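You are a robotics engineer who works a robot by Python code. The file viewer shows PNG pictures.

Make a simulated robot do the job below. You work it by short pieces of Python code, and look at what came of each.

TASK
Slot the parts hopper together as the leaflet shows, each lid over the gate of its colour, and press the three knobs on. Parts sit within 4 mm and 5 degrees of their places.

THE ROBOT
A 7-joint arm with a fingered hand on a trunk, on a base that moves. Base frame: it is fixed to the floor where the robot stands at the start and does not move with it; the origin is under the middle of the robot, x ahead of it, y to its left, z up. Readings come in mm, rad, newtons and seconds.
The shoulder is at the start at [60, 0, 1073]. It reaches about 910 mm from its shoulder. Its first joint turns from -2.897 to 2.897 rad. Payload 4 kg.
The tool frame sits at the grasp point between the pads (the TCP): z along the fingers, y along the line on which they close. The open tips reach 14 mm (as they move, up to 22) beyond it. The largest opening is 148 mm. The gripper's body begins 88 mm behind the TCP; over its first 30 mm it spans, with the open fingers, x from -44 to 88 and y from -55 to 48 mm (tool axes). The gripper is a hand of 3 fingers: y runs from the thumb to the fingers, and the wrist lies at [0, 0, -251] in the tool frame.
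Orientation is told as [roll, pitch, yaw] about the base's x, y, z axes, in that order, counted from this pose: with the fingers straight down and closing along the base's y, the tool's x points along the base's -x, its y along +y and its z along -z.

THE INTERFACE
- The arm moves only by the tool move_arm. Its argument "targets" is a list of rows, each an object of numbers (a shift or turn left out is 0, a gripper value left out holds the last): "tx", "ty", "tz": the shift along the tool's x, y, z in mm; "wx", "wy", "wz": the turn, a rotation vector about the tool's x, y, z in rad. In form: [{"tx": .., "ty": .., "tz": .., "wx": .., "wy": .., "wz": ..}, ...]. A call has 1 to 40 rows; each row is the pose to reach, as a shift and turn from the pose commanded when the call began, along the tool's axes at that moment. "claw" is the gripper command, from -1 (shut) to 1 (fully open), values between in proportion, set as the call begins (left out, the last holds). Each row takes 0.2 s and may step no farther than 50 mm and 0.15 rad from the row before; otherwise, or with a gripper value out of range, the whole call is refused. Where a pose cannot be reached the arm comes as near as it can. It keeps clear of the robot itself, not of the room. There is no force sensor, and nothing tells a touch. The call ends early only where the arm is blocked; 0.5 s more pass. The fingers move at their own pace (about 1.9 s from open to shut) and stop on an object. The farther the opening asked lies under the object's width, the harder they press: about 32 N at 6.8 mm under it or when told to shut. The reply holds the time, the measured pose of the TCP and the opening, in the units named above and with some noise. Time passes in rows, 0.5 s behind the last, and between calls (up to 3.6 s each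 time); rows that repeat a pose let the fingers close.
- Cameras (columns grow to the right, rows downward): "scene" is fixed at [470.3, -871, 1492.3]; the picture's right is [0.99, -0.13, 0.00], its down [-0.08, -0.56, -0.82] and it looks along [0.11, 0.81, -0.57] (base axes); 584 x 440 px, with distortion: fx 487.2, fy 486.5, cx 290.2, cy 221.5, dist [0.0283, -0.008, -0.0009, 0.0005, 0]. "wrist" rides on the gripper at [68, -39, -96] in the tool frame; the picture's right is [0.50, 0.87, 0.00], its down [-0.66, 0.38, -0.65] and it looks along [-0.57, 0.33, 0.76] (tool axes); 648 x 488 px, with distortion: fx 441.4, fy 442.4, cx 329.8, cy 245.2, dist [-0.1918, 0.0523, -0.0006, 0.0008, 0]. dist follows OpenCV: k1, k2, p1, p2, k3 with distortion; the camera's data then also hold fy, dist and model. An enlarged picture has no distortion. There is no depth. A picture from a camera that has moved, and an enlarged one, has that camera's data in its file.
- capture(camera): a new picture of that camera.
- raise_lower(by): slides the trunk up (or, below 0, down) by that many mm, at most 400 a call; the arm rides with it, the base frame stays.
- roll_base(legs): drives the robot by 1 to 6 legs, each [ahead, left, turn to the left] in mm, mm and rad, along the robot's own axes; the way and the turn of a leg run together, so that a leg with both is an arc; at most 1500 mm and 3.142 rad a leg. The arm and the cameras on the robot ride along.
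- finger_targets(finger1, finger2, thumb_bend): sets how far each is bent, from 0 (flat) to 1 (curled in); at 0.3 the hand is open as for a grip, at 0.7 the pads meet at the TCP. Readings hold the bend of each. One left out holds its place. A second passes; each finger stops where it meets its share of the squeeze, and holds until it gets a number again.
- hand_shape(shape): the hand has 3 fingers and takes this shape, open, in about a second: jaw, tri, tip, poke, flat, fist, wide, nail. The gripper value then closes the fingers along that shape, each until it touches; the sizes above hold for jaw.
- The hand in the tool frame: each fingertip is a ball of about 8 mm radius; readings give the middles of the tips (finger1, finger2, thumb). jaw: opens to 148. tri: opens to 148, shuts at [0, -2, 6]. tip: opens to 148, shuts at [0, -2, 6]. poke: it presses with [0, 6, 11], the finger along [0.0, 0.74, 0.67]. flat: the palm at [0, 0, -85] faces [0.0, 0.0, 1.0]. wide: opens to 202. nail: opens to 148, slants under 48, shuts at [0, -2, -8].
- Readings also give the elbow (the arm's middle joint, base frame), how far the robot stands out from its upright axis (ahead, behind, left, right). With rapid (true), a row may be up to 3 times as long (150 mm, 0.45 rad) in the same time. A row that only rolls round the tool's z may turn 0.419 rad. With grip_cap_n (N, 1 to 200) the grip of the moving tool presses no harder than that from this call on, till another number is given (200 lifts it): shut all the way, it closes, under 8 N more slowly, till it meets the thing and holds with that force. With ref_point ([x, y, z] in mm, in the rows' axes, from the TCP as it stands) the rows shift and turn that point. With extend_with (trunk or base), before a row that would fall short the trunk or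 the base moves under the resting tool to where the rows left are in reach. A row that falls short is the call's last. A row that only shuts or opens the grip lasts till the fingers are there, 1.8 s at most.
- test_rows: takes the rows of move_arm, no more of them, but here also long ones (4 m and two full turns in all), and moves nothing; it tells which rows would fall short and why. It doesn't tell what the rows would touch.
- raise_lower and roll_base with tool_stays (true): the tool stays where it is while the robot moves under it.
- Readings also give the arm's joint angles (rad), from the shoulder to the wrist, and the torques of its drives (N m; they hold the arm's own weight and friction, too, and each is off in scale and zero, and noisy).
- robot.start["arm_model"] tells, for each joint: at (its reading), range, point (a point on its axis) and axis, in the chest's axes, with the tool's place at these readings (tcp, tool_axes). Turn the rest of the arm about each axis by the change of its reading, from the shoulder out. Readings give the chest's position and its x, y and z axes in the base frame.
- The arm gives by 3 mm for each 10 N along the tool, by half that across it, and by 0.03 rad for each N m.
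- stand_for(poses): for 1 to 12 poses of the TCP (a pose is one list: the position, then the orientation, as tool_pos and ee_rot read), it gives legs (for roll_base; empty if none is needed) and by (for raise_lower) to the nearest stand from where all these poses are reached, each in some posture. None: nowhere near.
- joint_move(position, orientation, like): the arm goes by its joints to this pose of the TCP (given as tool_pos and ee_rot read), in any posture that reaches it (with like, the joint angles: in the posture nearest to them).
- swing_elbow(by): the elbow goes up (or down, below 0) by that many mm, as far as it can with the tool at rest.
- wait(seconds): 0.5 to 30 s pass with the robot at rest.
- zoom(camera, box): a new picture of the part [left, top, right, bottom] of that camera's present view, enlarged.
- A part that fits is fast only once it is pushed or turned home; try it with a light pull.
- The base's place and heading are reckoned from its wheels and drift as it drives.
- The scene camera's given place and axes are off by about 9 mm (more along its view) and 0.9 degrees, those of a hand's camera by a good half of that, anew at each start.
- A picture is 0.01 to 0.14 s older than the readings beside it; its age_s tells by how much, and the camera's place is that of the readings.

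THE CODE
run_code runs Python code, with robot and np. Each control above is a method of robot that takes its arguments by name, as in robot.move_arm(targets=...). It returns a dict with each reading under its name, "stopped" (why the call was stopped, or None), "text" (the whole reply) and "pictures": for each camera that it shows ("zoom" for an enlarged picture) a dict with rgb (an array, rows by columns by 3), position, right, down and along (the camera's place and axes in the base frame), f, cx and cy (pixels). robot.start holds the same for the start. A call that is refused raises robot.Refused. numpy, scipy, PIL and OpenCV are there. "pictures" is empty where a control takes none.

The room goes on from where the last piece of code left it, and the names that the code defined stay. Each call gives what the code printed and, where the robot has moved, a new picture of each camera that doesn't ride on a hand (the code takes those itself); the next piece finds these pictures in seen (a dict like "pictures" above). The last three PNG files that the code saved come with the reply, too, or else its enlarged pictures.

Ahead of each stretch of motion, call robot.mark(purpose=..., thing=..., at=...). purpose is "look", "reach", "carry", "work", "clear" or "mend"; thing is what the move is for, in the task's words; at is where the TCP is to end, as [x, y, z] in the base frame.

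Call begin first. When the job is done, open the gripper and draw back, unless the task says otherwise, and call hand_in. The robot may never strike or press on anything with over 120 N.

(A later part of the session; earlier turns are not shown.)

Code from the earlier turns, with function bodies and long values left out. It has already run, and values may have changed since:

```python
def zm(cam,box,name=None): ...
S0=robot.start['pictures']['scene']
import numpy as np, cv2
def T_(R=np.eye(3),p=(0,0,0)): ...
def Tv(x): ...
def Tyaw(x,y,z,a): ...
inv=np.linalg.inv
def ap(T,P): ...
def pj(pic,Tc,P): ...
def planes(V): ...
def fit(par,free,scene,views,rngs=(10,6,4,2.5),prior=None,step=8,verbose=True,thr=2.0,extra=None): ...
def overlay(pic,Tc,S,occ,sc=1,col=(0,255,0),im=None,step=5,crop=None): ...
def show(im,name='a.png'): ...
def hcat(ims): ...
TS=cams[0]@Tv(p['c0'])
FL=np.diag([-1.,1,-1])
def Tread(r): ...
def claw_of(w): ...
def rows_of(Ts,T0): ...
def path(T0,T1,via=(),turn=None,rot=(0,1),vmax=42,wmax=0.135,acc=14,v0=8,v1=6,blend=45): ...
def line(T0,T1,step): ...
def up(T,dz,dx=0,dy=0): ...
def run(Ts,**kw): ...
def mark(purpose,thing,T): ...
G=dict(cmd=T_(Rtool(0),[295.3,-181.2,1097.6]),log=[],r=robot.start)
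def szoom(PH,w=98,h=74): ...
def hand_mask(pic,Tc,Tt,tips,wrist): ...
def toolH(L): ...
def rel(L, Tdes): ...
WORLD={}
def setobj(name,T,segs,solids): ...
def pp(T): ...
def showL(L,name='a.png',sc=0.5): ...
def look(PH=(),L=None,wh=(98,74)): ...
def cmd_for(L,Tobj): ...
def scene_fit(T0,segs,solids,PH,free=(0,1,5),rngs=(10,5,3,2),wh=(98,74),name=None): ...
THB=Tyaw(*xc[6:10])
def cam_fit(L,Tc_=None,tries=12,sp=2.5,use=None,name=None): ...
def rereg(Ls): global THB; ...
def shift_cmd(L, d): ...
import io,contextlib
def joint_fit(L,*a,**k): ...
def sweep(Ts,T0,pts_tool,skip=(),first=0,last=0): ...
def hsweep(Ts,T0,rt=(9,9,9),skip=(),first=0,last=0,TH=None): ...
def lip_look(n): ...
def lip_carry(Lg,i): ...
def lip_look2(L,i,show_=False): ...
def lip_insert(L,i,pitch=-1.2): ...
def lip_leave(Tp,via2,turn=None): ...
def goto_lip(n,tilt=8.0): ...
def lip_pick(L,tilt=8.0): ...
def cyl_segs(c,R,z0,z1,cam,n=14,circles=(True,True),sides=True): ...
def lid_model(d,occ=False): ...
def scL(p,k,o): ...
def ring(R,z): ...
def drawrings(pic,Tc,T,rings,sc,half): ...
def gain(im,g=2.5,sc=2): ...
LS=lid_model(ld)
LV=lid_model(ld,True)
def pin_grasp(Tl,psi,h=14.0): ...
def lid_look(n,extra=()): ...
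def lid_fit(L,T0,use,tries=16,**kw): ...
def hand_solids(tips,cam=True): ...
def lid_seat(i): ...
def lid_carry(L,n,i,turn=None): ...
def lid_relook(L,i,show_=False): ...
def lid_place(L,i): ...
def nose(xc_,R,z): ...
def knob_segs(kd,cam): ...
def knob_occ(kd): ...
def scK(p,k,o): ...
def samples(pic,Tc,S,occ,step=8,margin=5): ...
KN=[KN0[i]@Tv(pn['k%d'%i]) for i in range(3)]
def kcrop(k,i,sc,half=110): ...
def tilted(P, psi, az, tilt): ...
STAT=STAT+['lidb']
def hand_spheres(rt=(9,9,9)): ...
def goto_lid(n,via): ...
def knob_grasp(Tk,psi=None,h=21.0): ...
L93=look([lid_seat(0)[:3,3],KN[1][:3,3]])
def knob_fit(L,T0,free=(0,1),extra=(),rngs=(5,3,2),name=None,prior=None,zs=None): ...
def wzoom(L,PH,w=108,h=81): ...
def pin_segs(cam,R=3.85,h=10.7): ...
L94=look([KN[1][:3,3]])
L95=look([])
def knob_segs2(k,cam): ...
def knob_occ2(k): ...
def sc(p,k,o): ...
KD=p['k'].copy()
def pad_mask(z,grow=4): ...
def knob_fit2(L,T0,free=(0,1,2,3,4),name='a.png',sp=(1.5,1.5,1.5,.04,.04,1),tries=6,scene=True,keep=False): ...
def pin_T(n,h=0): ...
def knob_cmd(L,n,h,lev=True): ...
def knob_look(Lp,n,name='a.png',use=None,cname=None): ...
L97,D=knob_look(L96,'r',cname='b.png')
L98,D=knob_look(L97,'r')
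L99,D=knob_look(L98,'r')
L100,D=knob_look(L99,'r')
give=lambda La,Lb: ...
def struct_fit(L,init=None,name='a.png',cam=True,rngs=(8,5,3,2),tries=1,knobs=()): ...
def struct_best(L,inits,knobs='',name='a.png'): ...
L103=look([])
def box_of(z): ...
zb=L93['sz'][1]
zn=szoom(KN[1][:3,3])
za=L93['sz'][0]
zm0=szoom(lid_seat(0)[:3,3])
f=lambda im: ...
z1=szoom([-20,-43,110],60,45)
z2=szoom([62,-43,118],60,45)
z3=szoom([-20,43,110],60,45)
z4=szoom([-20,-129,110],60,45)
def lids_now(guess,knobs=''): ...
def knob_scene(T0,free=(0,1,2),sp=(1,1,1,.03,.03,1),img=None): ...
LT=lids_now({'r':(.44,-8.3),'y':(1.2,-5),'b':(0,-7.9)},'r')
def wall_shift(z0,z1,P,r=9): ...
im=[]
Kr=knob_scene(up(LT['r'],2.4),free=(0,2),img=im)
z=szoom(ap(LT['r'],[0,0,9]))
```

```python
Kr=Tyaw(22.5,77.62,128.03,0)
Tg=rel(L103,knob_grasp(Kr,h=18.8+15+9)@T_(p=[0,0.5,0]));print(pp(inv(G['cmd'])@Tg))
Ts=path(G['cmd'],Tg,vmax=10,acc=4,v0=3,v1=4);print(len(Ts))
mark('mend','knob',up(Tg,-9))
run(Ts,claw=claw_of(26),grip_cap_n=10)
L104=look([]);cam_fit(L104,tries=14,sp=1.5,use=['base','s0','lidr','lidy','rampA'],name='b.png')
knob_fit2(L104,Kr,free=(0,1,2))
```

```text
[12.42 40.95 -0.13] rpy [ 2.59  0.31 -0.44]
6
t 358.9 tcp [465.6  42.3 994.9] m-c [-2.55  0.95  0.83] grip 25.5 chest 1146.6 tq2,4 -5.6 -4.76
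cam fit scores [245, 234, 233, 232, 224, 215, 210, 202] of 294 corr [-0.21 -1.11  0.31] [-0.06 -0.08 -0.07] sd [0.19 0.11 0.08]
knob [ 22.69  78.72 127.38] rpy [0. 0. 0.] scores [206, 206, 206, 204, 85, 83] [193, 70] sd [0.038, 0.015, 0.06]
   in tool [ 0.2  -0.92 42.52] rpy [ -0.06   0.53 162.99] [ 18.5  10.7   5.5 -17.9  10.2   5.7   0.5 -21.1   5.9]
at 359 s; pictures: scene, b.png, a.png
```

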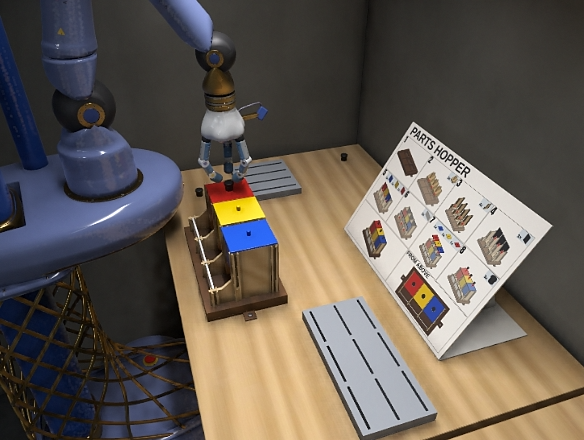

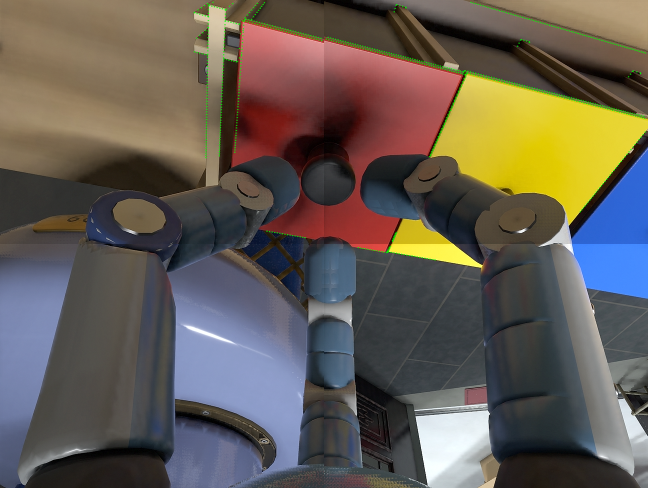

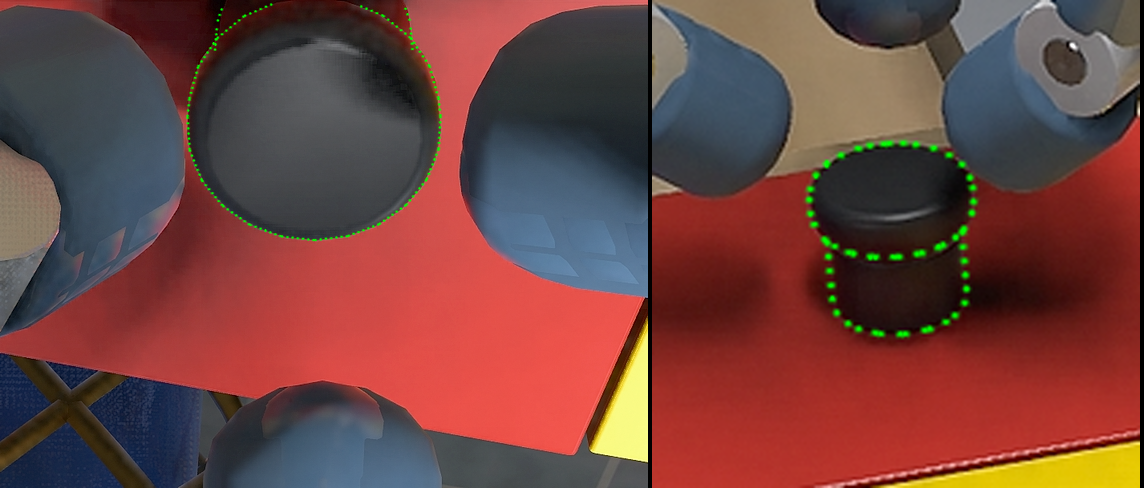

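```python
Kr=L104['To']
T0_=shift_cmd(L104,(knob_grasp(Kr,h=18.8+15)@T_(p=[0,0.3,0]))[:3,3]-toolH(L104)[:3,3]);print(pp(inv(G['cmd'])@T0_))
mark('work','knob',up(T0_,-2))
run([up(T0_,7.5),up(T0_,5),up(T0_,2.5)]+line(up(T0_,2.5),up(T0_,-6.5),2.3),claw=-0.985)
def top_look(Lp,T0,name='a.png'):
    L=look([]);cam_fit(L,tries=10,sp=1.0,use=['base','s0','lidr','lidy','lidb','rampA'])
    print('   tool',pp(toolH(L)@T_(FL)),'give %.1f'%give(L,Lp),np.array(L['r']['fingertips']).ravel(),L['r']['joint torques'])
    z=szoom(ap(T0,[0,0,9]));z['mask']=pad_mask(z,2)
    def sc(p,k,o):
        T=T0@Tv(p['o']);return TS,ap(T,knob_segs2(KD,ap(inv(T),TS[:3,3]))),[planes(ap(T,v)) for v in knob_occ2(KD)] if o else []
    G['margin']=1;res=[]
    try:
        for z0 in (0,1,2):
            p=fit(dict(o=np.r_[0,0,z0,0,0,0.]),[('o',[0,2])],sc,[z],rngs=(4,3,2),step=3,verbose=False);res.append((int(np.exp(-.5*(p['_obs'][0][2]/.7)**2).sum()),p))
        p=max(res,key=lambda a:a[0])[1];print('   knob over lid',[(s,np.round(q['o'][[0,2]],2).tolist()) for s,q in res])
        w=zm('wrist',[200,110,460,305])
        show(hcat([w['rgb'],cv2.resize(np.asarray(overlay(z,*sc(p,0,1)))[131:311,202:382],(488,488),interpolation=cv2.INTER_CUBIC),cv2.resize(z['rgb'][131:311,202:382],(488,488),interpolation=cv2.INTER_CUBIC)]),name)
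    finally: G['margin']=5
    return L
L105=top_look(L104,LT['r'])
```

```text
[ 0.56 -0.67  8.71] rpy [0. 0. 0.]
t 360.5 tcp [468.4  41.9 984.2] m-c [-0.41 -0.08  5.34] grip 0.0 chest 1148.9 tq2,4 -2.9 -2.17
cam fit scores [274, 257, 250, 243, 243, 232, 194, 170] of 337 corr [ 0.18 -0.27  1.4 ] [-0.04 -0.04 -0.18] sd [0.17 0.1  0.08]
   tool [ 22.46  77.72 160.09] rpy [ -0.04   0.58 163.06] give 5.4 [ 5.9  3.9  5.9 -6.1  4.5  6.3  0.1 -5.8  6.4] [0.51, -2.9, -0.52, -2.17, -0.04, -0.35, 0.07]
   knob over lid [(38, [0.1, 1.48]), (38, [0.1, 1.48]), (39, [0.09, 1.48])]
at 361 s; pictures: scene, a.png
```

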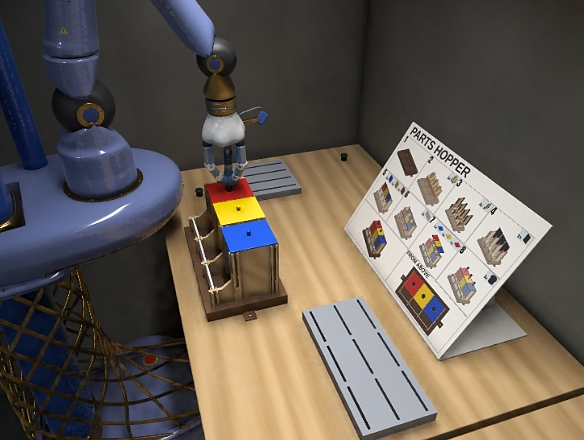

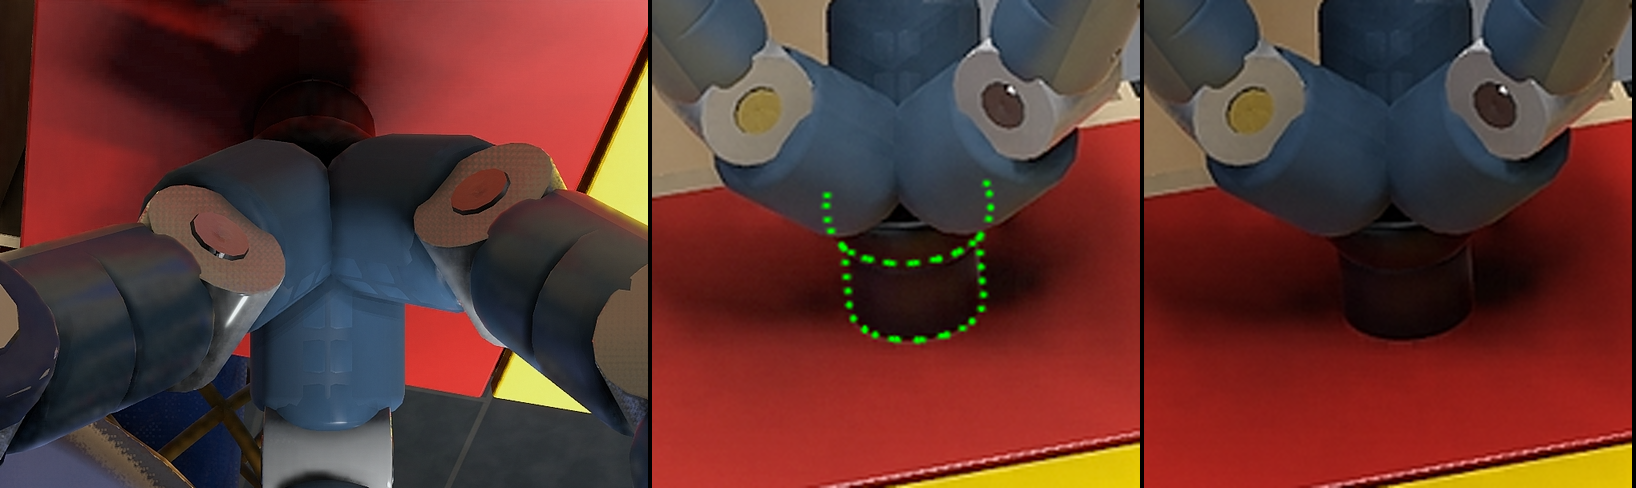

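```python
T=shift_cmd(L105,[0,0,-6.5])
run(line(G['cmd'],T,1.7))
L106=top_look(L104,LT['r'])
```

```text
t 361.7 tcp [468.6  41.8 983.8] m-c [-0.21 -0.18 11.44] grip 0.0 chest 1148.8 tq2,4 2.44 2.23
cam fit scores [237, 237, 236, 220, 220, 208, 205, 170] of 342 corr [ 0.93 -2.41 -0.83] [-0.53 -0.31 -0.25] sd [0.19 0.11 0.09]
   tool [ 23.21  77.79 160.55] rpy [ -0.07   0.02 162.9 ] give 12.4 [ 5.9  3.9  5.9 -6.1  4.5  6.3  0.1 -5.8  6.4] [0.63, 2.44, -0.61, 2.23, -0.07, -0.33, 0.01]
   knob over lid [(39, [0.3, 1.19]), (39, [0.3, 1.19]), (39, [0.3, 1.19])]
at 362 s; pictures: scene, a.png
```

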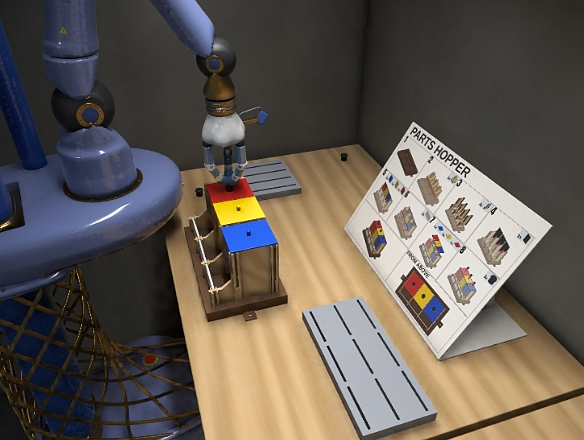

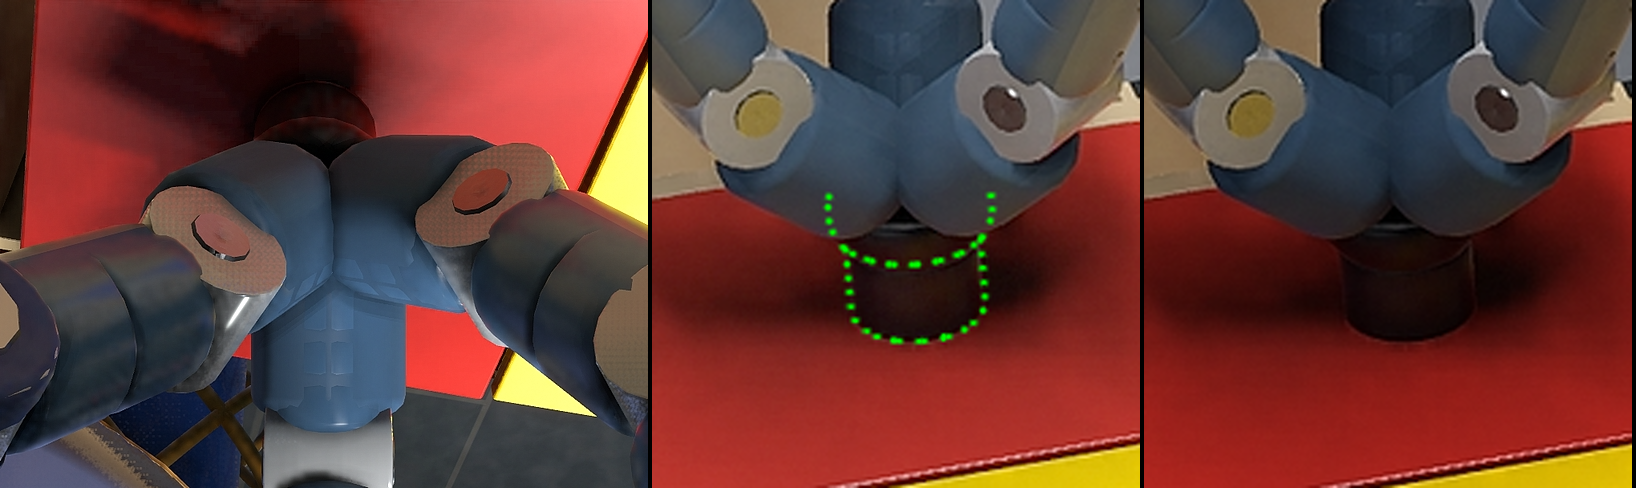

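```python
def foot_gap(z,n,T0,Tt=None,tips=None,img=None,z0s=(0,1,2)):
    """height of the knob's foot over its lid, both from one scene close-up (knob taken as coaxial)"""
    z=dict(z);z['mask']=pad_mask(z,2)&(np.abs(np.arange(z['rgb'].shape[1])-292)<200)[None] if n!='b' else np.zeros(z['rgb'].shape[:2],bool)
    zl=dict(z)
    if Tt is not None: hand_mask(zl,TS,Tt,tips,False)
    OO=sum([WORLD[m]['O'] for m in WORLD if m[:3]=='lid' and m!='lid'+n],[])
    scl=lambda p,k,o:(TS,ap(T0@Tv(p['o']),LS),OO+[planes(ap(T0@Tv(p['o']),v)) for v in list(LV)+knob_occ2(KD)])
    p=fit(dict(o=np.zeros(6)),[('o',[0,1,5])],scl,[zl],rngs=(4,3,2),verbose=False);Tl=T0@Tv(p['o']);pl=p
    def sc(p,k,o):
        T=Tl@Tv(p['o']);S=knob_segs2(KD,ap(inv(T),TS[:3,3]));return TS,ap(T,S[:20] if Tt is not None else S),[planes(ap(T,v)) for v in knob_occ2(KD)] if o else []
    G['margin']=1;res=[]
    try:
        for z0 in z0s:
            p=fit(dict(o=np.r_[0,0,z0,0,0,0.]),[('o',[0,2])],sc,[z],rngs=(4,3,2),step=3,verbose=False);res.append((int(np.exp(-.5*(p['_obs'][0][2]/.7)**2).sum()),p))
        p=max(res,key=lambda a:a[0])[1]
        print('   lid',pp(inv(lid_seat('ryb'.index(n)))@Tl),'%d/%d'%((abs(pl['_obs'][0][2])<1).sum(),len(pl['_obs'][0][2])),'knob du,dz',[(s,np.round(q['o'][[0,2]],2).tolist()) for s,q in res])
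        if img is not None: img.append(np.asarray(overlay(z,*sc(p,0,1),im=np.asarray(overlay(zl,*scl(pl,0,1))).copy())))
    finally: G['margin']=5
    return Tl,p['o'][2]
im=[]
zz=szoom(ap(LT['r'],[0,0,3]));foot_gap(zz,'r',LT['r'],toolH(L106),L106['r']['fingertips'],im)
foot_gap(L104['kz'][1],'r',LT['r'],toolH(L104),L104['r']['fingertips'])
oy=WORLD['lidy'];setobj('lidy',Tyaw(22.29,-.24,125.61,.01),LS,LV)
foot_gap(L100['kz'][1],'r',Tyaw(21.67,85.9,125.66,-.01),toolH(L100),L100['r']['fingertips'],im)
foot_gap(L99['kz'][1],'r',Tyaw(21.67,85.9,125.66,-.01),toolH(L99),L99['r']['fingertips'],z0s=(3,4))
WORLD['lidy']=oy
show(hcat(im),'a.png')
```

```text
lid [ 0.88 -8.68  0.35] rpy [0.   0.   0.09] 78/86 knob du,dz [(40, [-0.17, 1.34]), (42, [-0.18, 1.34]), (42, [-0.19, 1.36])]
   lid [ 0.41 -8.59  0.35] rpy [0.   0.   0.24] 74/87 knob du,dz [(25, [0.5, 1.2]), (28, [0.56, 1.43]), (37, [0.25, 2.49])]
   lid [ 0.02 -0.52  0.35] rpy [ 0.    0.   -0.61] 67/73 knob du,dz [(20, [0.31, 0.6]), (20, [0.31, 0.6]), (20, [0.31, 0.6])]
   lid [-0.03 -0.18  0.35] rpy [ 0.    0.   -0.63] 70/75 knob du,dz [(28, [0.55, 3.27]), (18, [0.58, 4.3])]
at 362 s; pictures: a.png
```

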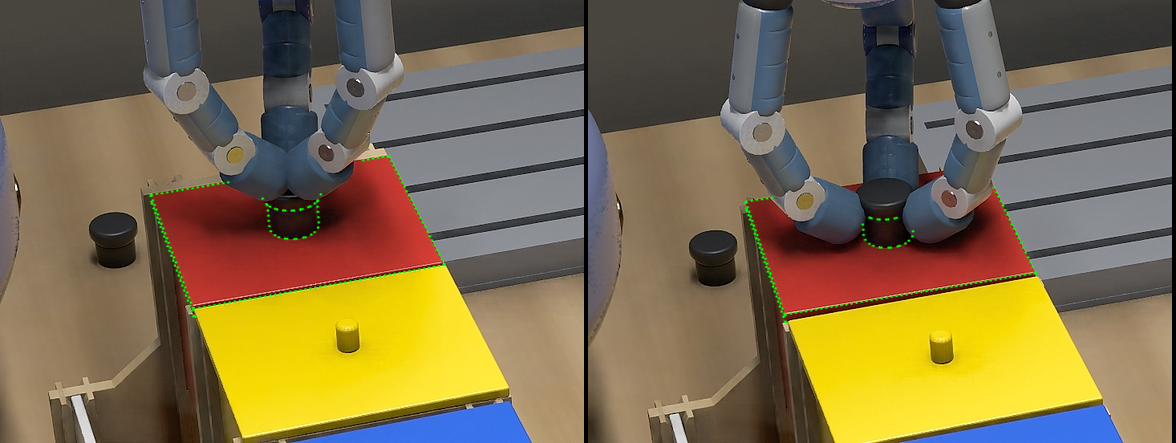

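```python
T=shift_cmd(L106,[0,0,15.0])
mark('work','knob',T)
run(line(G['cmd'],T,4.0))
run([up(T,.5)],claw=claw_of(40))
L107=look([]);cam_fit(L107,tries=14,sp=1.5,use=['base','s0','lidr','lidy','rampA'])
knob_fit2(L107,up(LT['r'],1.),free=(0,1,2,3,4))
Tl,g=foot_gap(L107['kz'][1],'r',LT['r'],toolH(L107),L107['r']['fingertips']);print(pp(inv(Tl)@L107['To']))
```

```text
t 362.8 tcp [468.6  42.5 988.2] m-c [-0.21  0.52  0.84] grip 0.0 chest 1149.3 tq2,4 -5.04 -4.84
t 363.8 tcp [468.7  42.5 988. ] m-c [-0.11  0.52  0.14] grip 38.9 chest 1149.4 tq2,4 -5.22 -4.6
cam fit scores [233, 216, 216, 206, 205, 198, 189, 188] of 307 corr [ 1.14 -0.35  0.51] [-0.06 -0.03 -0.17] sd [0.19 0.11 0.08]
knob [ 22.81  79.26 126.22] rpy [-0.53 -0.16  0.17] scores [250, 250, 249, 249, 248, 89] [237, 69] sd [0.035, 0.014, 0.057, 0.002, 0.003]
   in tool [-0.79 -0.97 38.26] rpy [  0.4    0.36 162.9 ] [ 24.   13.5   6.  -24.1  14.4   6.3   0.5 -28.2   5.9]
   lid [ 0.95 -8.46  0.35] rpy [0.   0.   0.09] 67/79 knob du,dz [(39, [-0.32, 1.62]), (39, [-0.32, 1.62]), (39, [-0.32, 1.62])]
[-0.09  1.64  0.57] rpy [-0.53 -0.16  0.07]
at 364 s; pictures: scene, a.png
```

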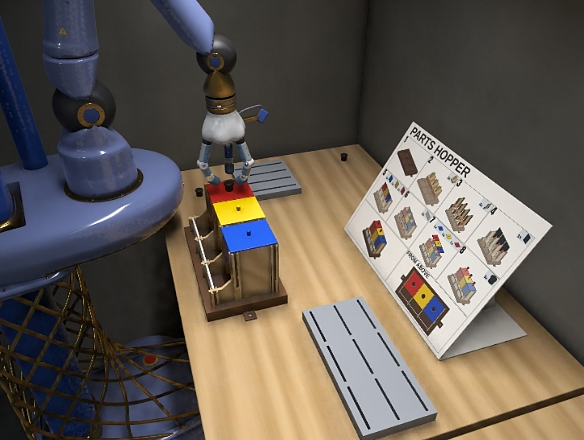

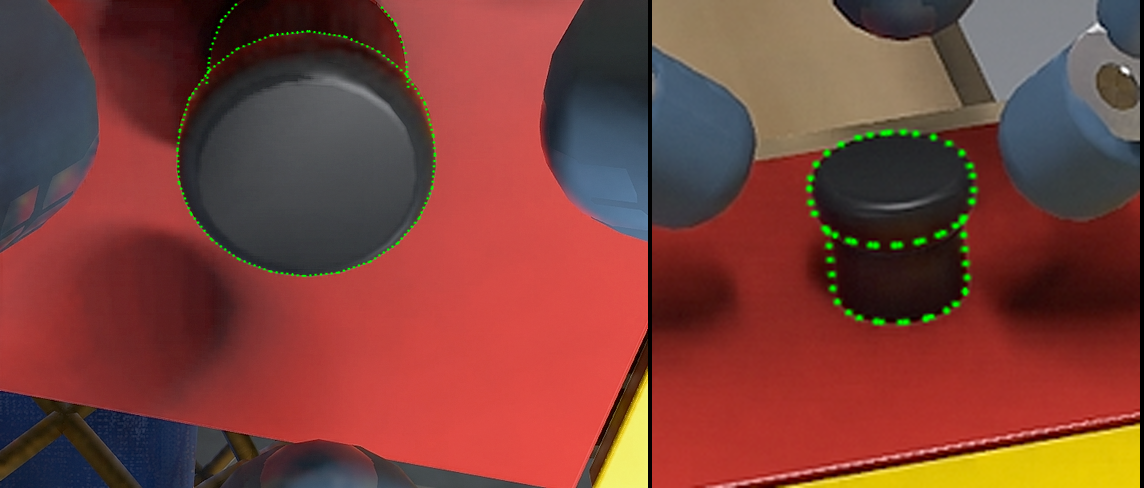

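```python
i1={'w1':[0,0,0,.012,0,0],'w2':[0,0,0,.004,0,0],'w3':[0,0,0,.027,0,0],'r':[.9,-8,0,0,0,0],'y':[1.2,-5.3,.3,0,0,0],'b':[-.2,-8.4,.3,0,0,0]}
i2=dict(i1,y=[1.2,-7.5,.3,0,0,0],w2=[0,0,0,.02,0,0]);i3=dict(i1,r=[.9,-6.8,-.6,0,0,0])
def struct_best(L,inits,knobs='',name='a.png',rngs=(4,3,2)):
    best=None
    for i0 in inits:
        with contextlib.redirect_stdout(io.StringIO()): p,_,_=struct_fit(L,i0,rngs=rngs,knobs=knobs,name=None)
        s=sum(np.exp(-0.5*(o[2]/.7)**2).sum() for o in p['_obs']);print(int(s),end=' ')
        if best is None or s>best[0]: best=(s,p)
    return struct_fit(L,{k:v for k,v in best[1].items() if k[0]!='_'},rngs=(3,2),knobs=knobs,name=name)
p,Tw,Tl=struct_best(L107,[i1,i2,i3],knobs='r',rngs=(6,4,2))
```

```text
3638 3576 3651 fit: ['559/632 in, med 0.16', '836/944 in, med 0.17', '890/984 in, med 0.18', '786/858 in, med 0.17', '185/194 in, med 0.24', '585/637 in, med 0.21', '3/3 in, med 0.41', '34/47 in, med 0.73']
   wall 0 [-0.16  0.12  0.93] rpy [ 0.05  0.03 -0.04]
   wall 1 [0.37 0.   0.93] rpy [0.27 0.13 0.16]
   wall 2 [0.36 1.79 0.83] rpy [ 2.12 -0.3   0.07]
   wall 3 [-0.41 -0.14  0.94] rpy [1.38 0.01 0.08]
   lid r [ 1.09 -6.78 -0.26] rpy [ 0.54 -0.23 -0.07]
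   lid y [ 1.37 -4.63 -0.01] rpy [ 0.19 -0.01  0.17]
   lid b [-0.01 -8.09 -0.14] rpy [-0.49 -0.07  0.36]
   cam [-0.15 -0.87  0.55] [-0.08 -0.   -0.03]
at 364 s; pictures: a.png, b.png
```

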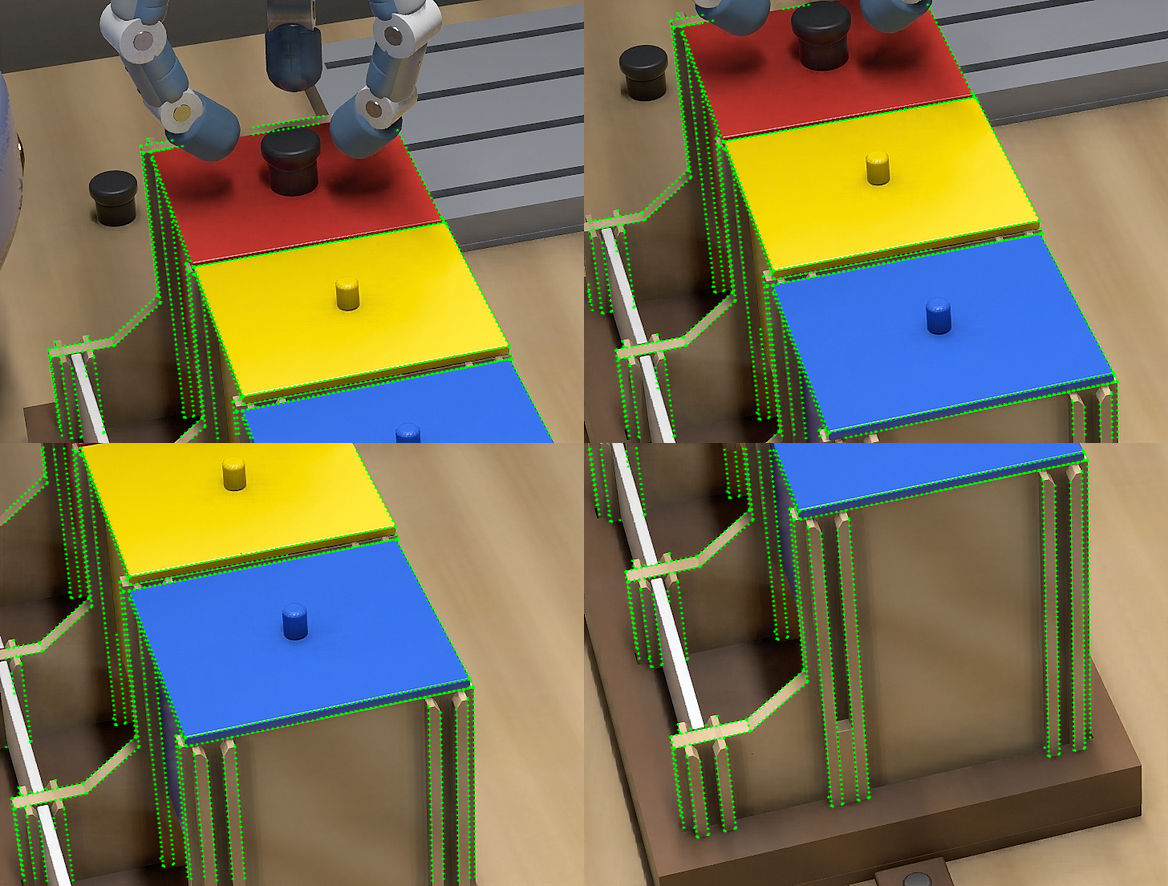

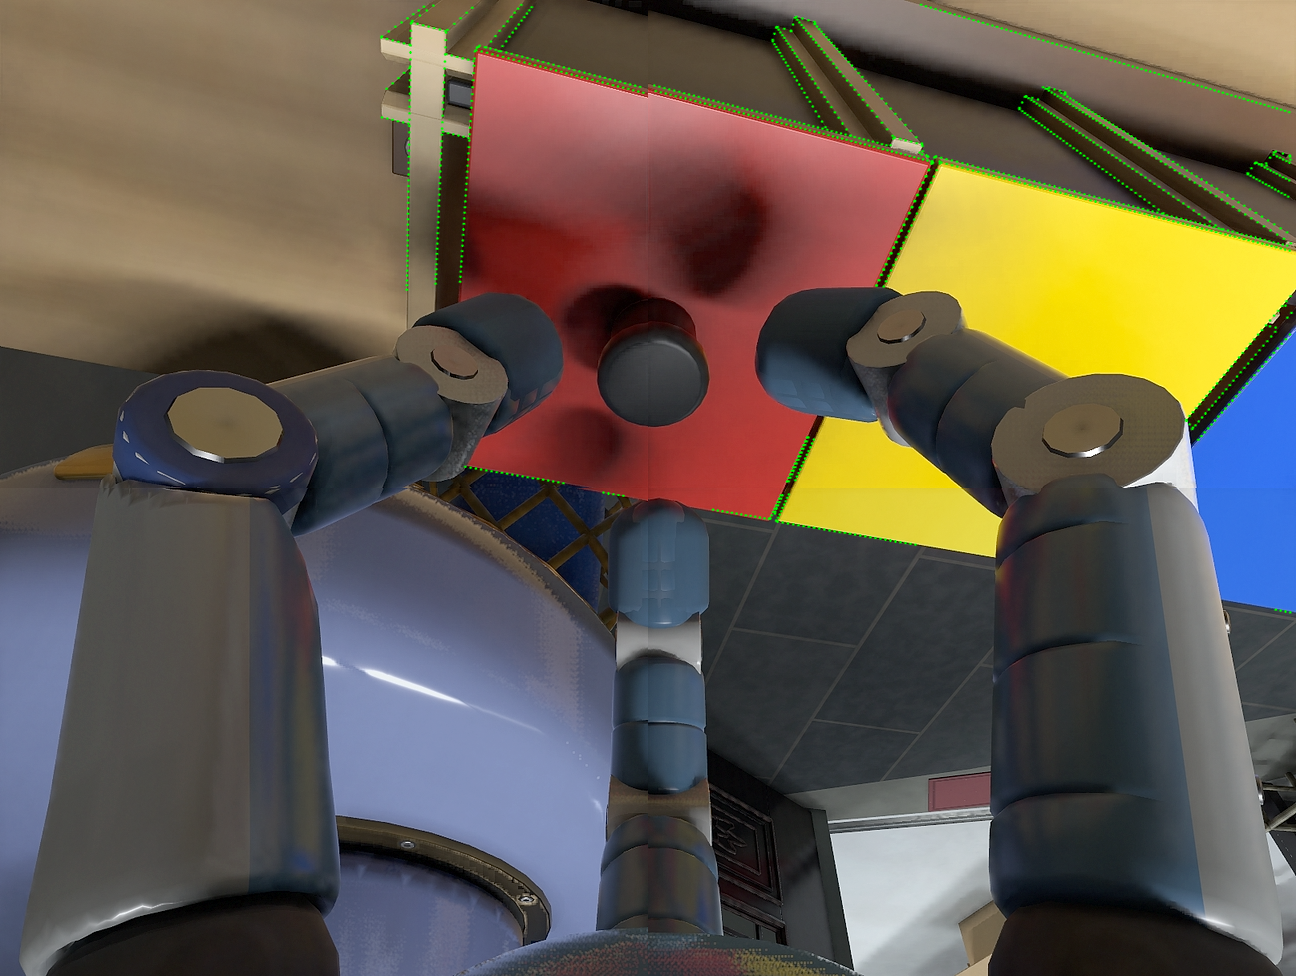

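```python
for n,T in zip('ryb',Tl): setobj('lid'+n,T,LS,LV)
Kr=L107['To']
Tg=shift_cmd(L107,(knob_grasp(Tyaw(*Kr[:3,3],0),h=20.8)@T_(p=[0.3,-0.3,0]))[:3,3]-toolH(L107)[:3,3]);print(pp(inv(G['cmd'])@Tg))
mark('reach','knob',Tg)
run(path(G['cmd'],Tg,vmax=7,acc=3,v0=4,v1=3))
run([Tg],claw=-1,grip_cap_n=8)
mark('work','knob',up(Tg,2.5))
run([Tg,Tg,up(Tg,1.2),up(Tg,2.6)])
def lid_look(Lp,n,T0,name='a.png',free=(0,1,2,3,4,5)):
    """lid n and its knob, seen from the hand that holds the knob"""
    L=look([T0[:3,3]]);o=WORLD.pop('lid'+n)
    try:
        use=[m for m in STAT if m in WORLD and m not in ('s2','s3')]
        joint_fit(L,T0,LS,list(LV)+knob_occ2(KD),use=use,tries=12,spread=(1,1,1,.01,.01,.01),free_obj=free,showit=False);L['Tl']=L['To'].copy()
        print('   lid to seat',pp(inv(lid_seat('ryb'.index(n)))@L['Tl']));showL(L,'b.png')
        setobj('lid'+n,L['Tl'],LS,LV)
    except Exception: WORLD['lid'+n]=o;raise
    knob_fit2(L,up(L['Tl'],1.),name=name,tries=6,sp=(1.,1.,1.,.03,.03,1));print('   knob on lid',pp(inv(L['Tl'])@L['To']))
    return L
L108=lid_look(L107,'r',up(Tl[0],1.8))
```

```text
[-0.18 -1.24 17.47] rpy [0. 0. 0.]
t 364.9 tcp [467.6  44.3 971.8] m-c [-1.22  1.03  1.41] grip 39.0 chest 1149.4 tq2,4 -6.15 -4.02
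t 366.2 tcp [468.   43.3 970.5] m-c [-0.82  0.03  0.11] grip 18.2 chest 1149.4 tq2,4 -5.85 -3.9
t 367.2 tcp [468.5  42.4 973.3] m-c [-0.32 -0.87  0.31] grip 17.3 chest 1149.4 tq2,4 -5.89 -4.48
 fit  [164, 158, 134, 134, 134, obj in ['67/67', '89/99', '14/14', '19/19', '67/93'] | [ 23.28  79.64 127.66] rpy [-0.49 -1.29 -0.23]
   lid to seat [ 1.33 -6.44  2.36] rpy [-0.49 -1.29 -0.23]
knob [ 23.24  79.79 127.91] rpy [-0.98 -1.2  -0.24] scores [170, 169, 169, 168, 168, 168] [174, 37] sd [0.048, 0.019, 0.07, 0.002, 0.002]
   in tool [ 0.09  0.14 20.84] rpy [  0.91  -0.88 163.17] [ 15.3   8.6   5.2 -13.6   8.3   5.6   0.1 -17.3   6.4]
   knob on lid [-0.04  0.15  0.25] rpy [-0.48  0.08 -0.  ]
at 367 s; pictures: scene, b.png, a.png
```

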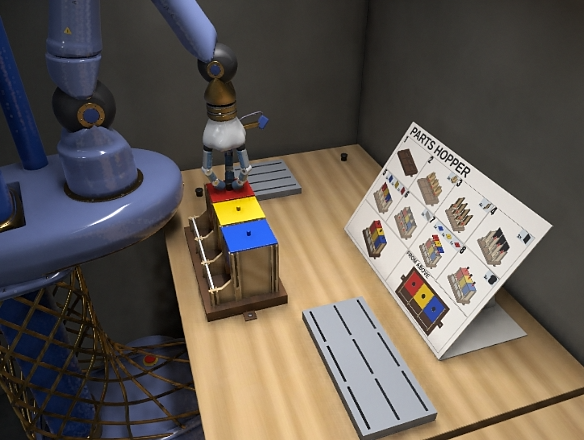

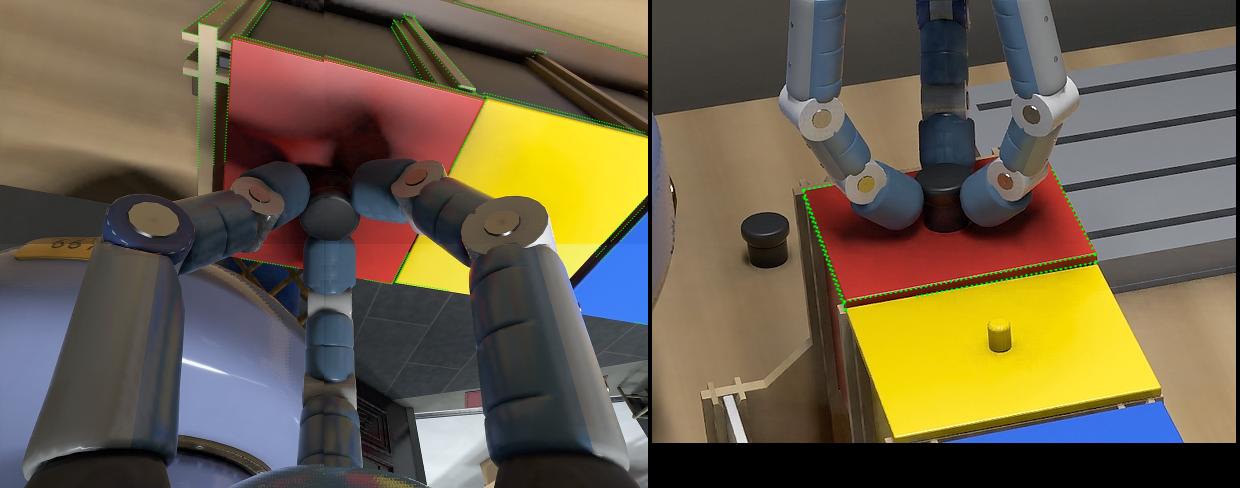

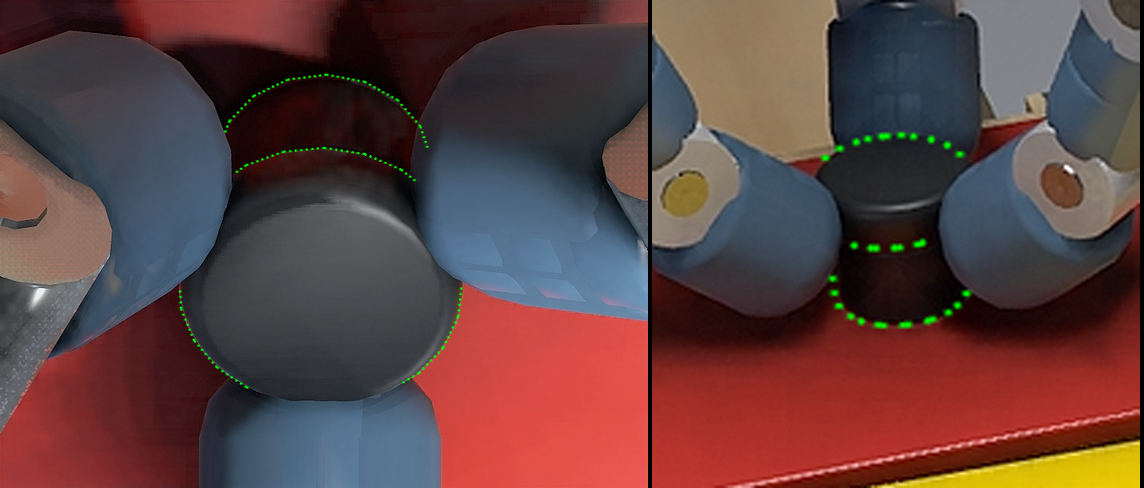

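```python
L=L108;Kk=L['To'];L['To']=L['Tl']
T1=cmd_for(L,up(lid_seat(0),2.4));T2=cmd_for(L,up(lid_seat(0),-0.3));L['To']=Kk
print(pp(inv(G['cmd'])@T1))
mark('mend','red lid',T2)
run(line(G['cmd'],T1,1.8)+line(T1,T2,1.5))
L109=lid_look(L108,'r',up(lid_seat(0),.4))
```

```text
[-2.65 -5.73 -0.06] rpy [ 0.1  -1.37 -0.24]
t 368.7 tcp [464.1  48.5 970.1] m-c [-2.67 -0.76 -0.26] grip 17.3 chest 1149.4 tq2,4 -6.58 -4.19
 fit  [174, 174, 173, 157, 139, obj in ['67/68', '94/98', '14/14', '19/19', '79/105'] | [ 21.44  85.47 125.63] rpy [ 0.15 -0.02  0.1 ]
   lid to seat [-0.51 -0.61  0.33] rpy [ 0.15 -0.02  0.1 ]
knob [ 21.57  85.45 126.27] rpy [ 0.14 -0.26  0.1 ] scores [175, 175, 175, 175, 173, 169] [177, 38] sd [0.046, 0.019, 0.067, 0.002, 0.002]
   in tool [ 0.08  0.02 20.6 ] rpy [  0.24  -1.22 163.1 ] [ 15.3   8.6   5.2 -13.6   8.3   5.6   0.1 -17.3   6.4]
   knob on lid [ 0.13 -0.02  0.64] rpy [-0.01 -0.24  0.  ]
at 369 s; pictures: scene, b.png, a.png
```

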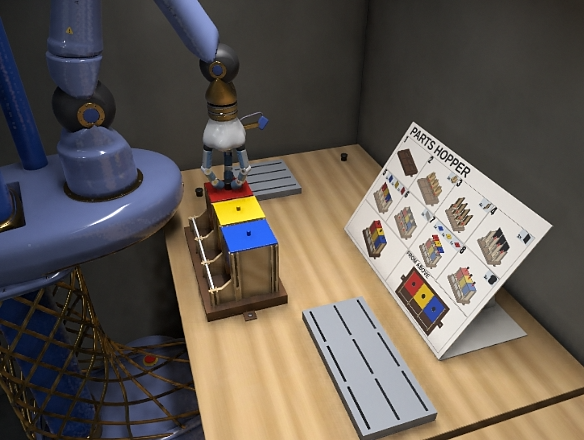

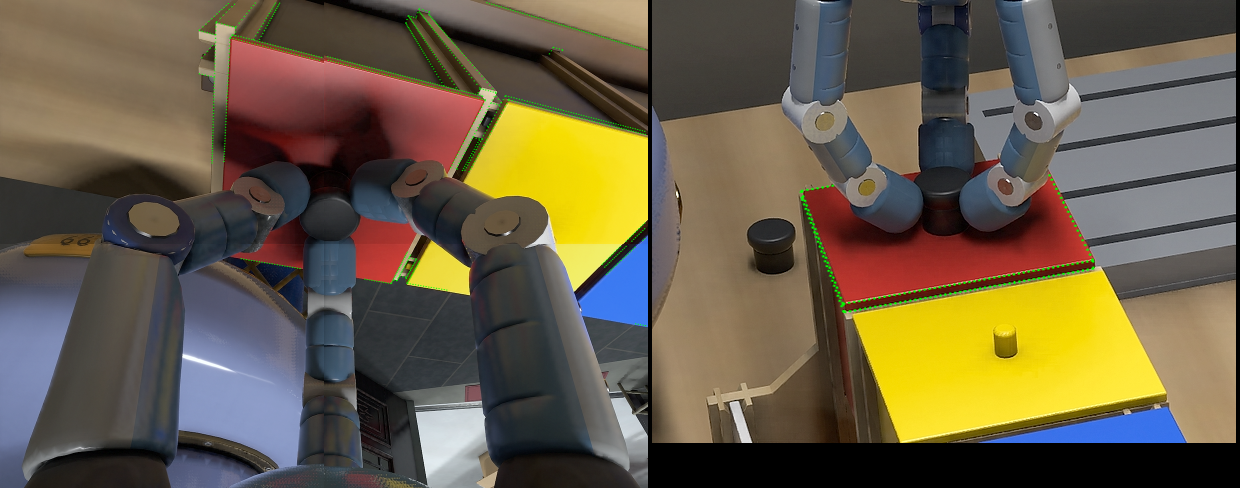

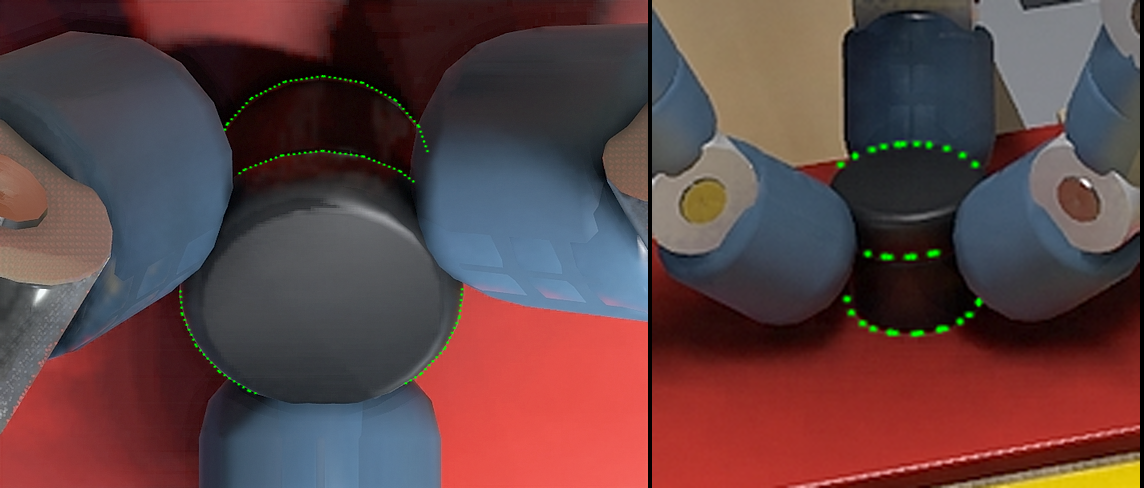

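```python
rereg([L93,L94,L95,L97,L98,L104,L107,L108,L109])
setobj('lidr',L109['Tl'],LS,list(LV)+knob_occ2(KD))
mark('clear','knob',up(G['cmd'],35))
run([up(G['cmd'],0.5)],claw=claw_of(44),grip_cap_n=12)
Tg=THB@knob_grasp(KN[0],h=20.8);Tp=up(Tg,8);c=G['cmd'][:3,3]
B=lambda *P:ap(THB,np.array(P,float))
Ts=path(G['cmd'],Tp,via=[c+[0,0,38],B(55,235,178),B(5,316,95),Tp[:3,3]+[0,0,35]],rot=(.1,.8),vmax=38,acc=10,v0=6,v1=4,blend=40)
assert hsweep(Ts,G['cmd'],rt=(30,)*3,first=25,last=10)>6
tx=robot.test_rows(targets=rows_of(Ts,G['cmd']))['text'];assert tx.startswith('every row'),tx
print('nearest to the trunk axis',min(np.linalg.norm(T[:2,3]-[155,42]) for T in Ts if T[2,3]<1000),len(Ts))
mark('reach','knob',Tg);run(Ts)
L110=look([]);cam_fit(L110,tries=14,sp=1.5,name='b.png')
knob_fit2(L110,KN[0],free=(0,1),sp=(2,2,1,.1,.1,1))
```

```text
THB [460.44 -39.39 823.87] 10.86
t 370.1 tcp [464.3  48.5 970. ] m-c [-2.47 -0.76 -0.86] grip 43.2 chest 1149.4 tq2,4 -6.34 -4.24
   hand clearance [('lidr', 20.7), ('s1', 37.9), ('s0', 38.1)]
nearest to the trunk axis 311.8604994581714 14
t 373.3 tcp [384.  271.9 828.2] m-c [ 1.   -1.67 -0.59] grip 43.8 chest 1149.4 tq2,4 -11.44 -1.66
cam fit scores [0, 0, 0, 0, 0, 0, 0, 0] of 0 corr [ 0.  0. -0.] [0. 0. 0.] sd [2.99 2.99 2.99]
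knob [-17.89 321.57 -23.88] rpy [0. 0. 0.] scores [249, 249, 248, 248, 248, 248] [300, 52] sd [0.012, 0.011]
   in tool [-0.82 -0.69 27.33] rpy [ -0.26   0.27 162.75] [ 26.1  14.2   6.5 -25.9  14.8   6.3  -0.1 -29.5   6.2]
at 373 s; pictures: scene, b.png, a.png
```

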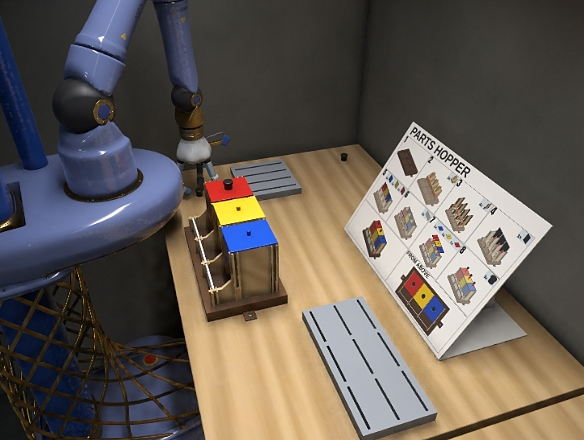

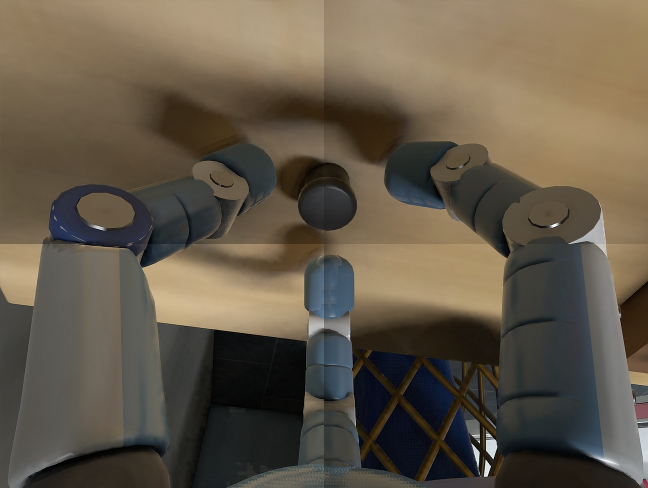

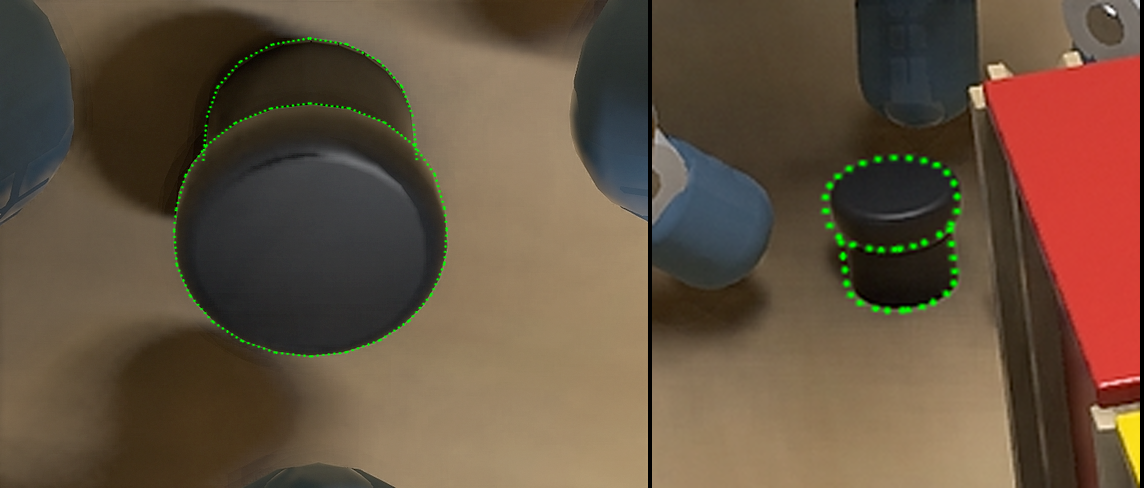

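```python
knob_fit2(L110,L110['To'],free=(0,1,2),scene=False,name=None,tries=3)
def knob_pick(L,lift=22):
    K=L['To'];d=inv(toolH(L))@K;want=np.array([0,0,20.8])
    Tg=L['cmd']@T_(p=d[:3,3]-want);print('trim',d[:3,3]-want);assert np.linalg.norm(d[:3,3]-want)<12
    mark('reach','knob',Tg);run(path(G['cmd'],Tg,vmax=5,acc=3,v0=3,v1=2))
    run([Tg],claw=-1,grip_cap_n=9)
    mark('carry','knob',up(Tg,lift));run([Tg]+path(Tg,up(Tg,lift),vmax=10,acc=4,v0=3,v1=7))
    L2=look([]);L2['Tc']=L['Tc']@inv(L['Tr'])@L2['Tr']
    knob_fit2(L2,toolH(L2)@T_(d[:3,:3],want),scene=False,sp=(1,1,1,.03,.03,1));return L2
L111=knob_pick(L110)
```

```text
knob [-18.19 321.49 -24.35] rpy [0. 0. 0.] scores [229, 229, 229] [298] sd [0.051, 0.016, 0.078]
   in tool [-1.09 -0.53 27.8 ] rpy [ -0.26   0.27 162.75] [ 26.1  14.2   6.5 -25.9  14.8   6.3  -0.1 -29.5   6.2]
trim [-1.09 -0.53  7.  ]
t 374.0 tcp [380.9 275.2 819.9] m-c [-1.07  0.99 -1.89] grip 43.8 chest 1149.4 tq2,4 -11.99 -1.16
t 375.6 tcp [380.8 275.  820. ] m-c [-1.17  0.79 -1.79] grip 18.3 chest 1149.4 tq2,4 -11.87 -1.37
t 376.8 tcp [382.6 274.7 842.9] m-c [ 0.63  0.49 -0.89] grip 17.9 chest 1149.4 tq2,4 -10.89 -1.98
knob [-20.58 321.86   0.33] rpy [-0.2   0.81 -0.09] scores [111, 33, 28, 14, 13, 7] [138] sd [0.071, 0.023, 0.101, 0.003, 0.002]
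   in tool [-2.45  1.99 19.7 ] rpy [ -0.06   1.23 162.75] [ 13.    7.9   5.8 -15.2   8.9   5.3  -0.3 -14.1   5.8]
at 377 s; pictures: scene, a.png
```

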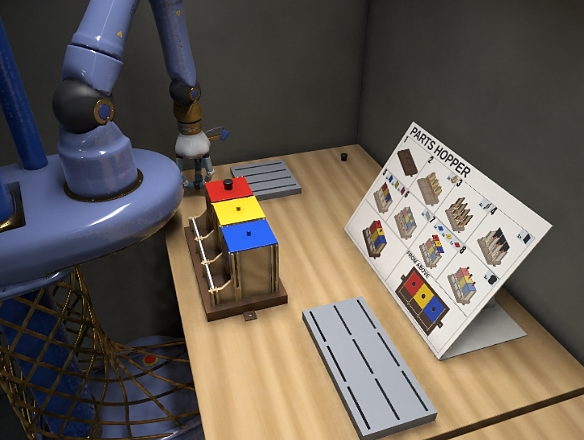

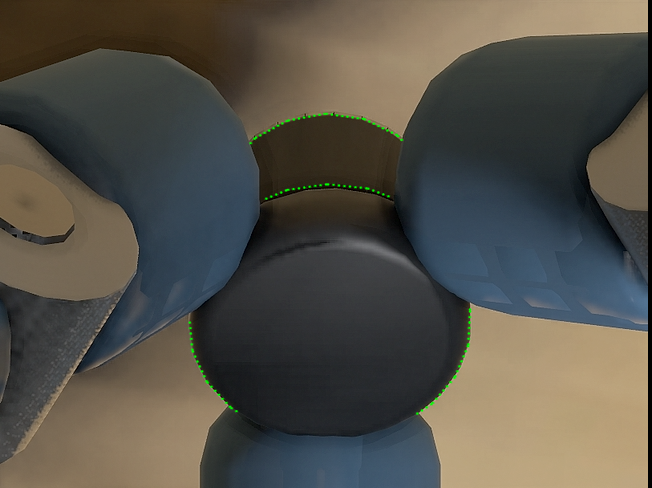

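```python
L=L111;Tpre=knob_cmd(L,'y',15.0);c=G['cmd'][:3,3]
Ts=path(G['cmd'],Tpre,via=[c+[3,0,40],B(12,310,110),B(55,225,186),B(40,60,188),Tpre[:3,3]+[0,0,22]],rot=(.1,.85),vmax=38,acc=9,v0=8,v1=3,blend=40)
kp=ap(inv(toolH(L))@L['To'],np.concatenate(knob_occ2(KD)))
assert sweep(Ts,G['cmd'],kp,last=15)>6 and hsweep(Ts,G['cmd'],rt=(17,)*3)>8
tx=robot.test_rows(targets=rows_of(Ts,G['cmd']))['text'];assert tx.startswith('every row'),tx
mark('carry','knob',up(Tpre,-12));run(Ts)
USE=['base','s0','s1','lidr','lidy','lidb','rampA','rampB','rampC']
L112,D=knob_look(L111,'y',use=USE,cname='b.png')
```

```text
clearance [('lidy', 18.2), ('lidr', 23.3), ('s2', 31.6)]
   hand clearance [('lidy', 9.1), ('s2', 20.8), ('s1', 21.2)]
t 380.5 tcp [487.9 -39.1 983.3] m-c [-1.57 -1.04  1.3 ] grip 17.4 chest 1149.4 tq2,4 -6.64 -4.86
cam fit scores [312, 305, 303, 269, 266, 251, 239, 233] of 455 corr [ 0.66 -0.41 -0.42] [-0.07 -0.06 -0.23] sd [0.1  0.07 0.05]
knob [ 25.35  -5.59 138.79] rpy [-0.94 -0.81  0.27] scores [161, 161, 161, 160, 160, 159, 146, 145] [149, 45] sd [0.042, 0.018, 0.06, 0.003, 0.002]
   in tool [-2.26  1.8  19.79] rpy [  1.03   0.27 162.74] [ 13.    7.9   5.8 -17.4   8.9   4.6   0.  -15.9   6.5]
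   foot to seat [ 1.85 -0.96 13.49] tilt [-0.81  0.94]
at 380 s; pictures: scene, b.png, a.png
```

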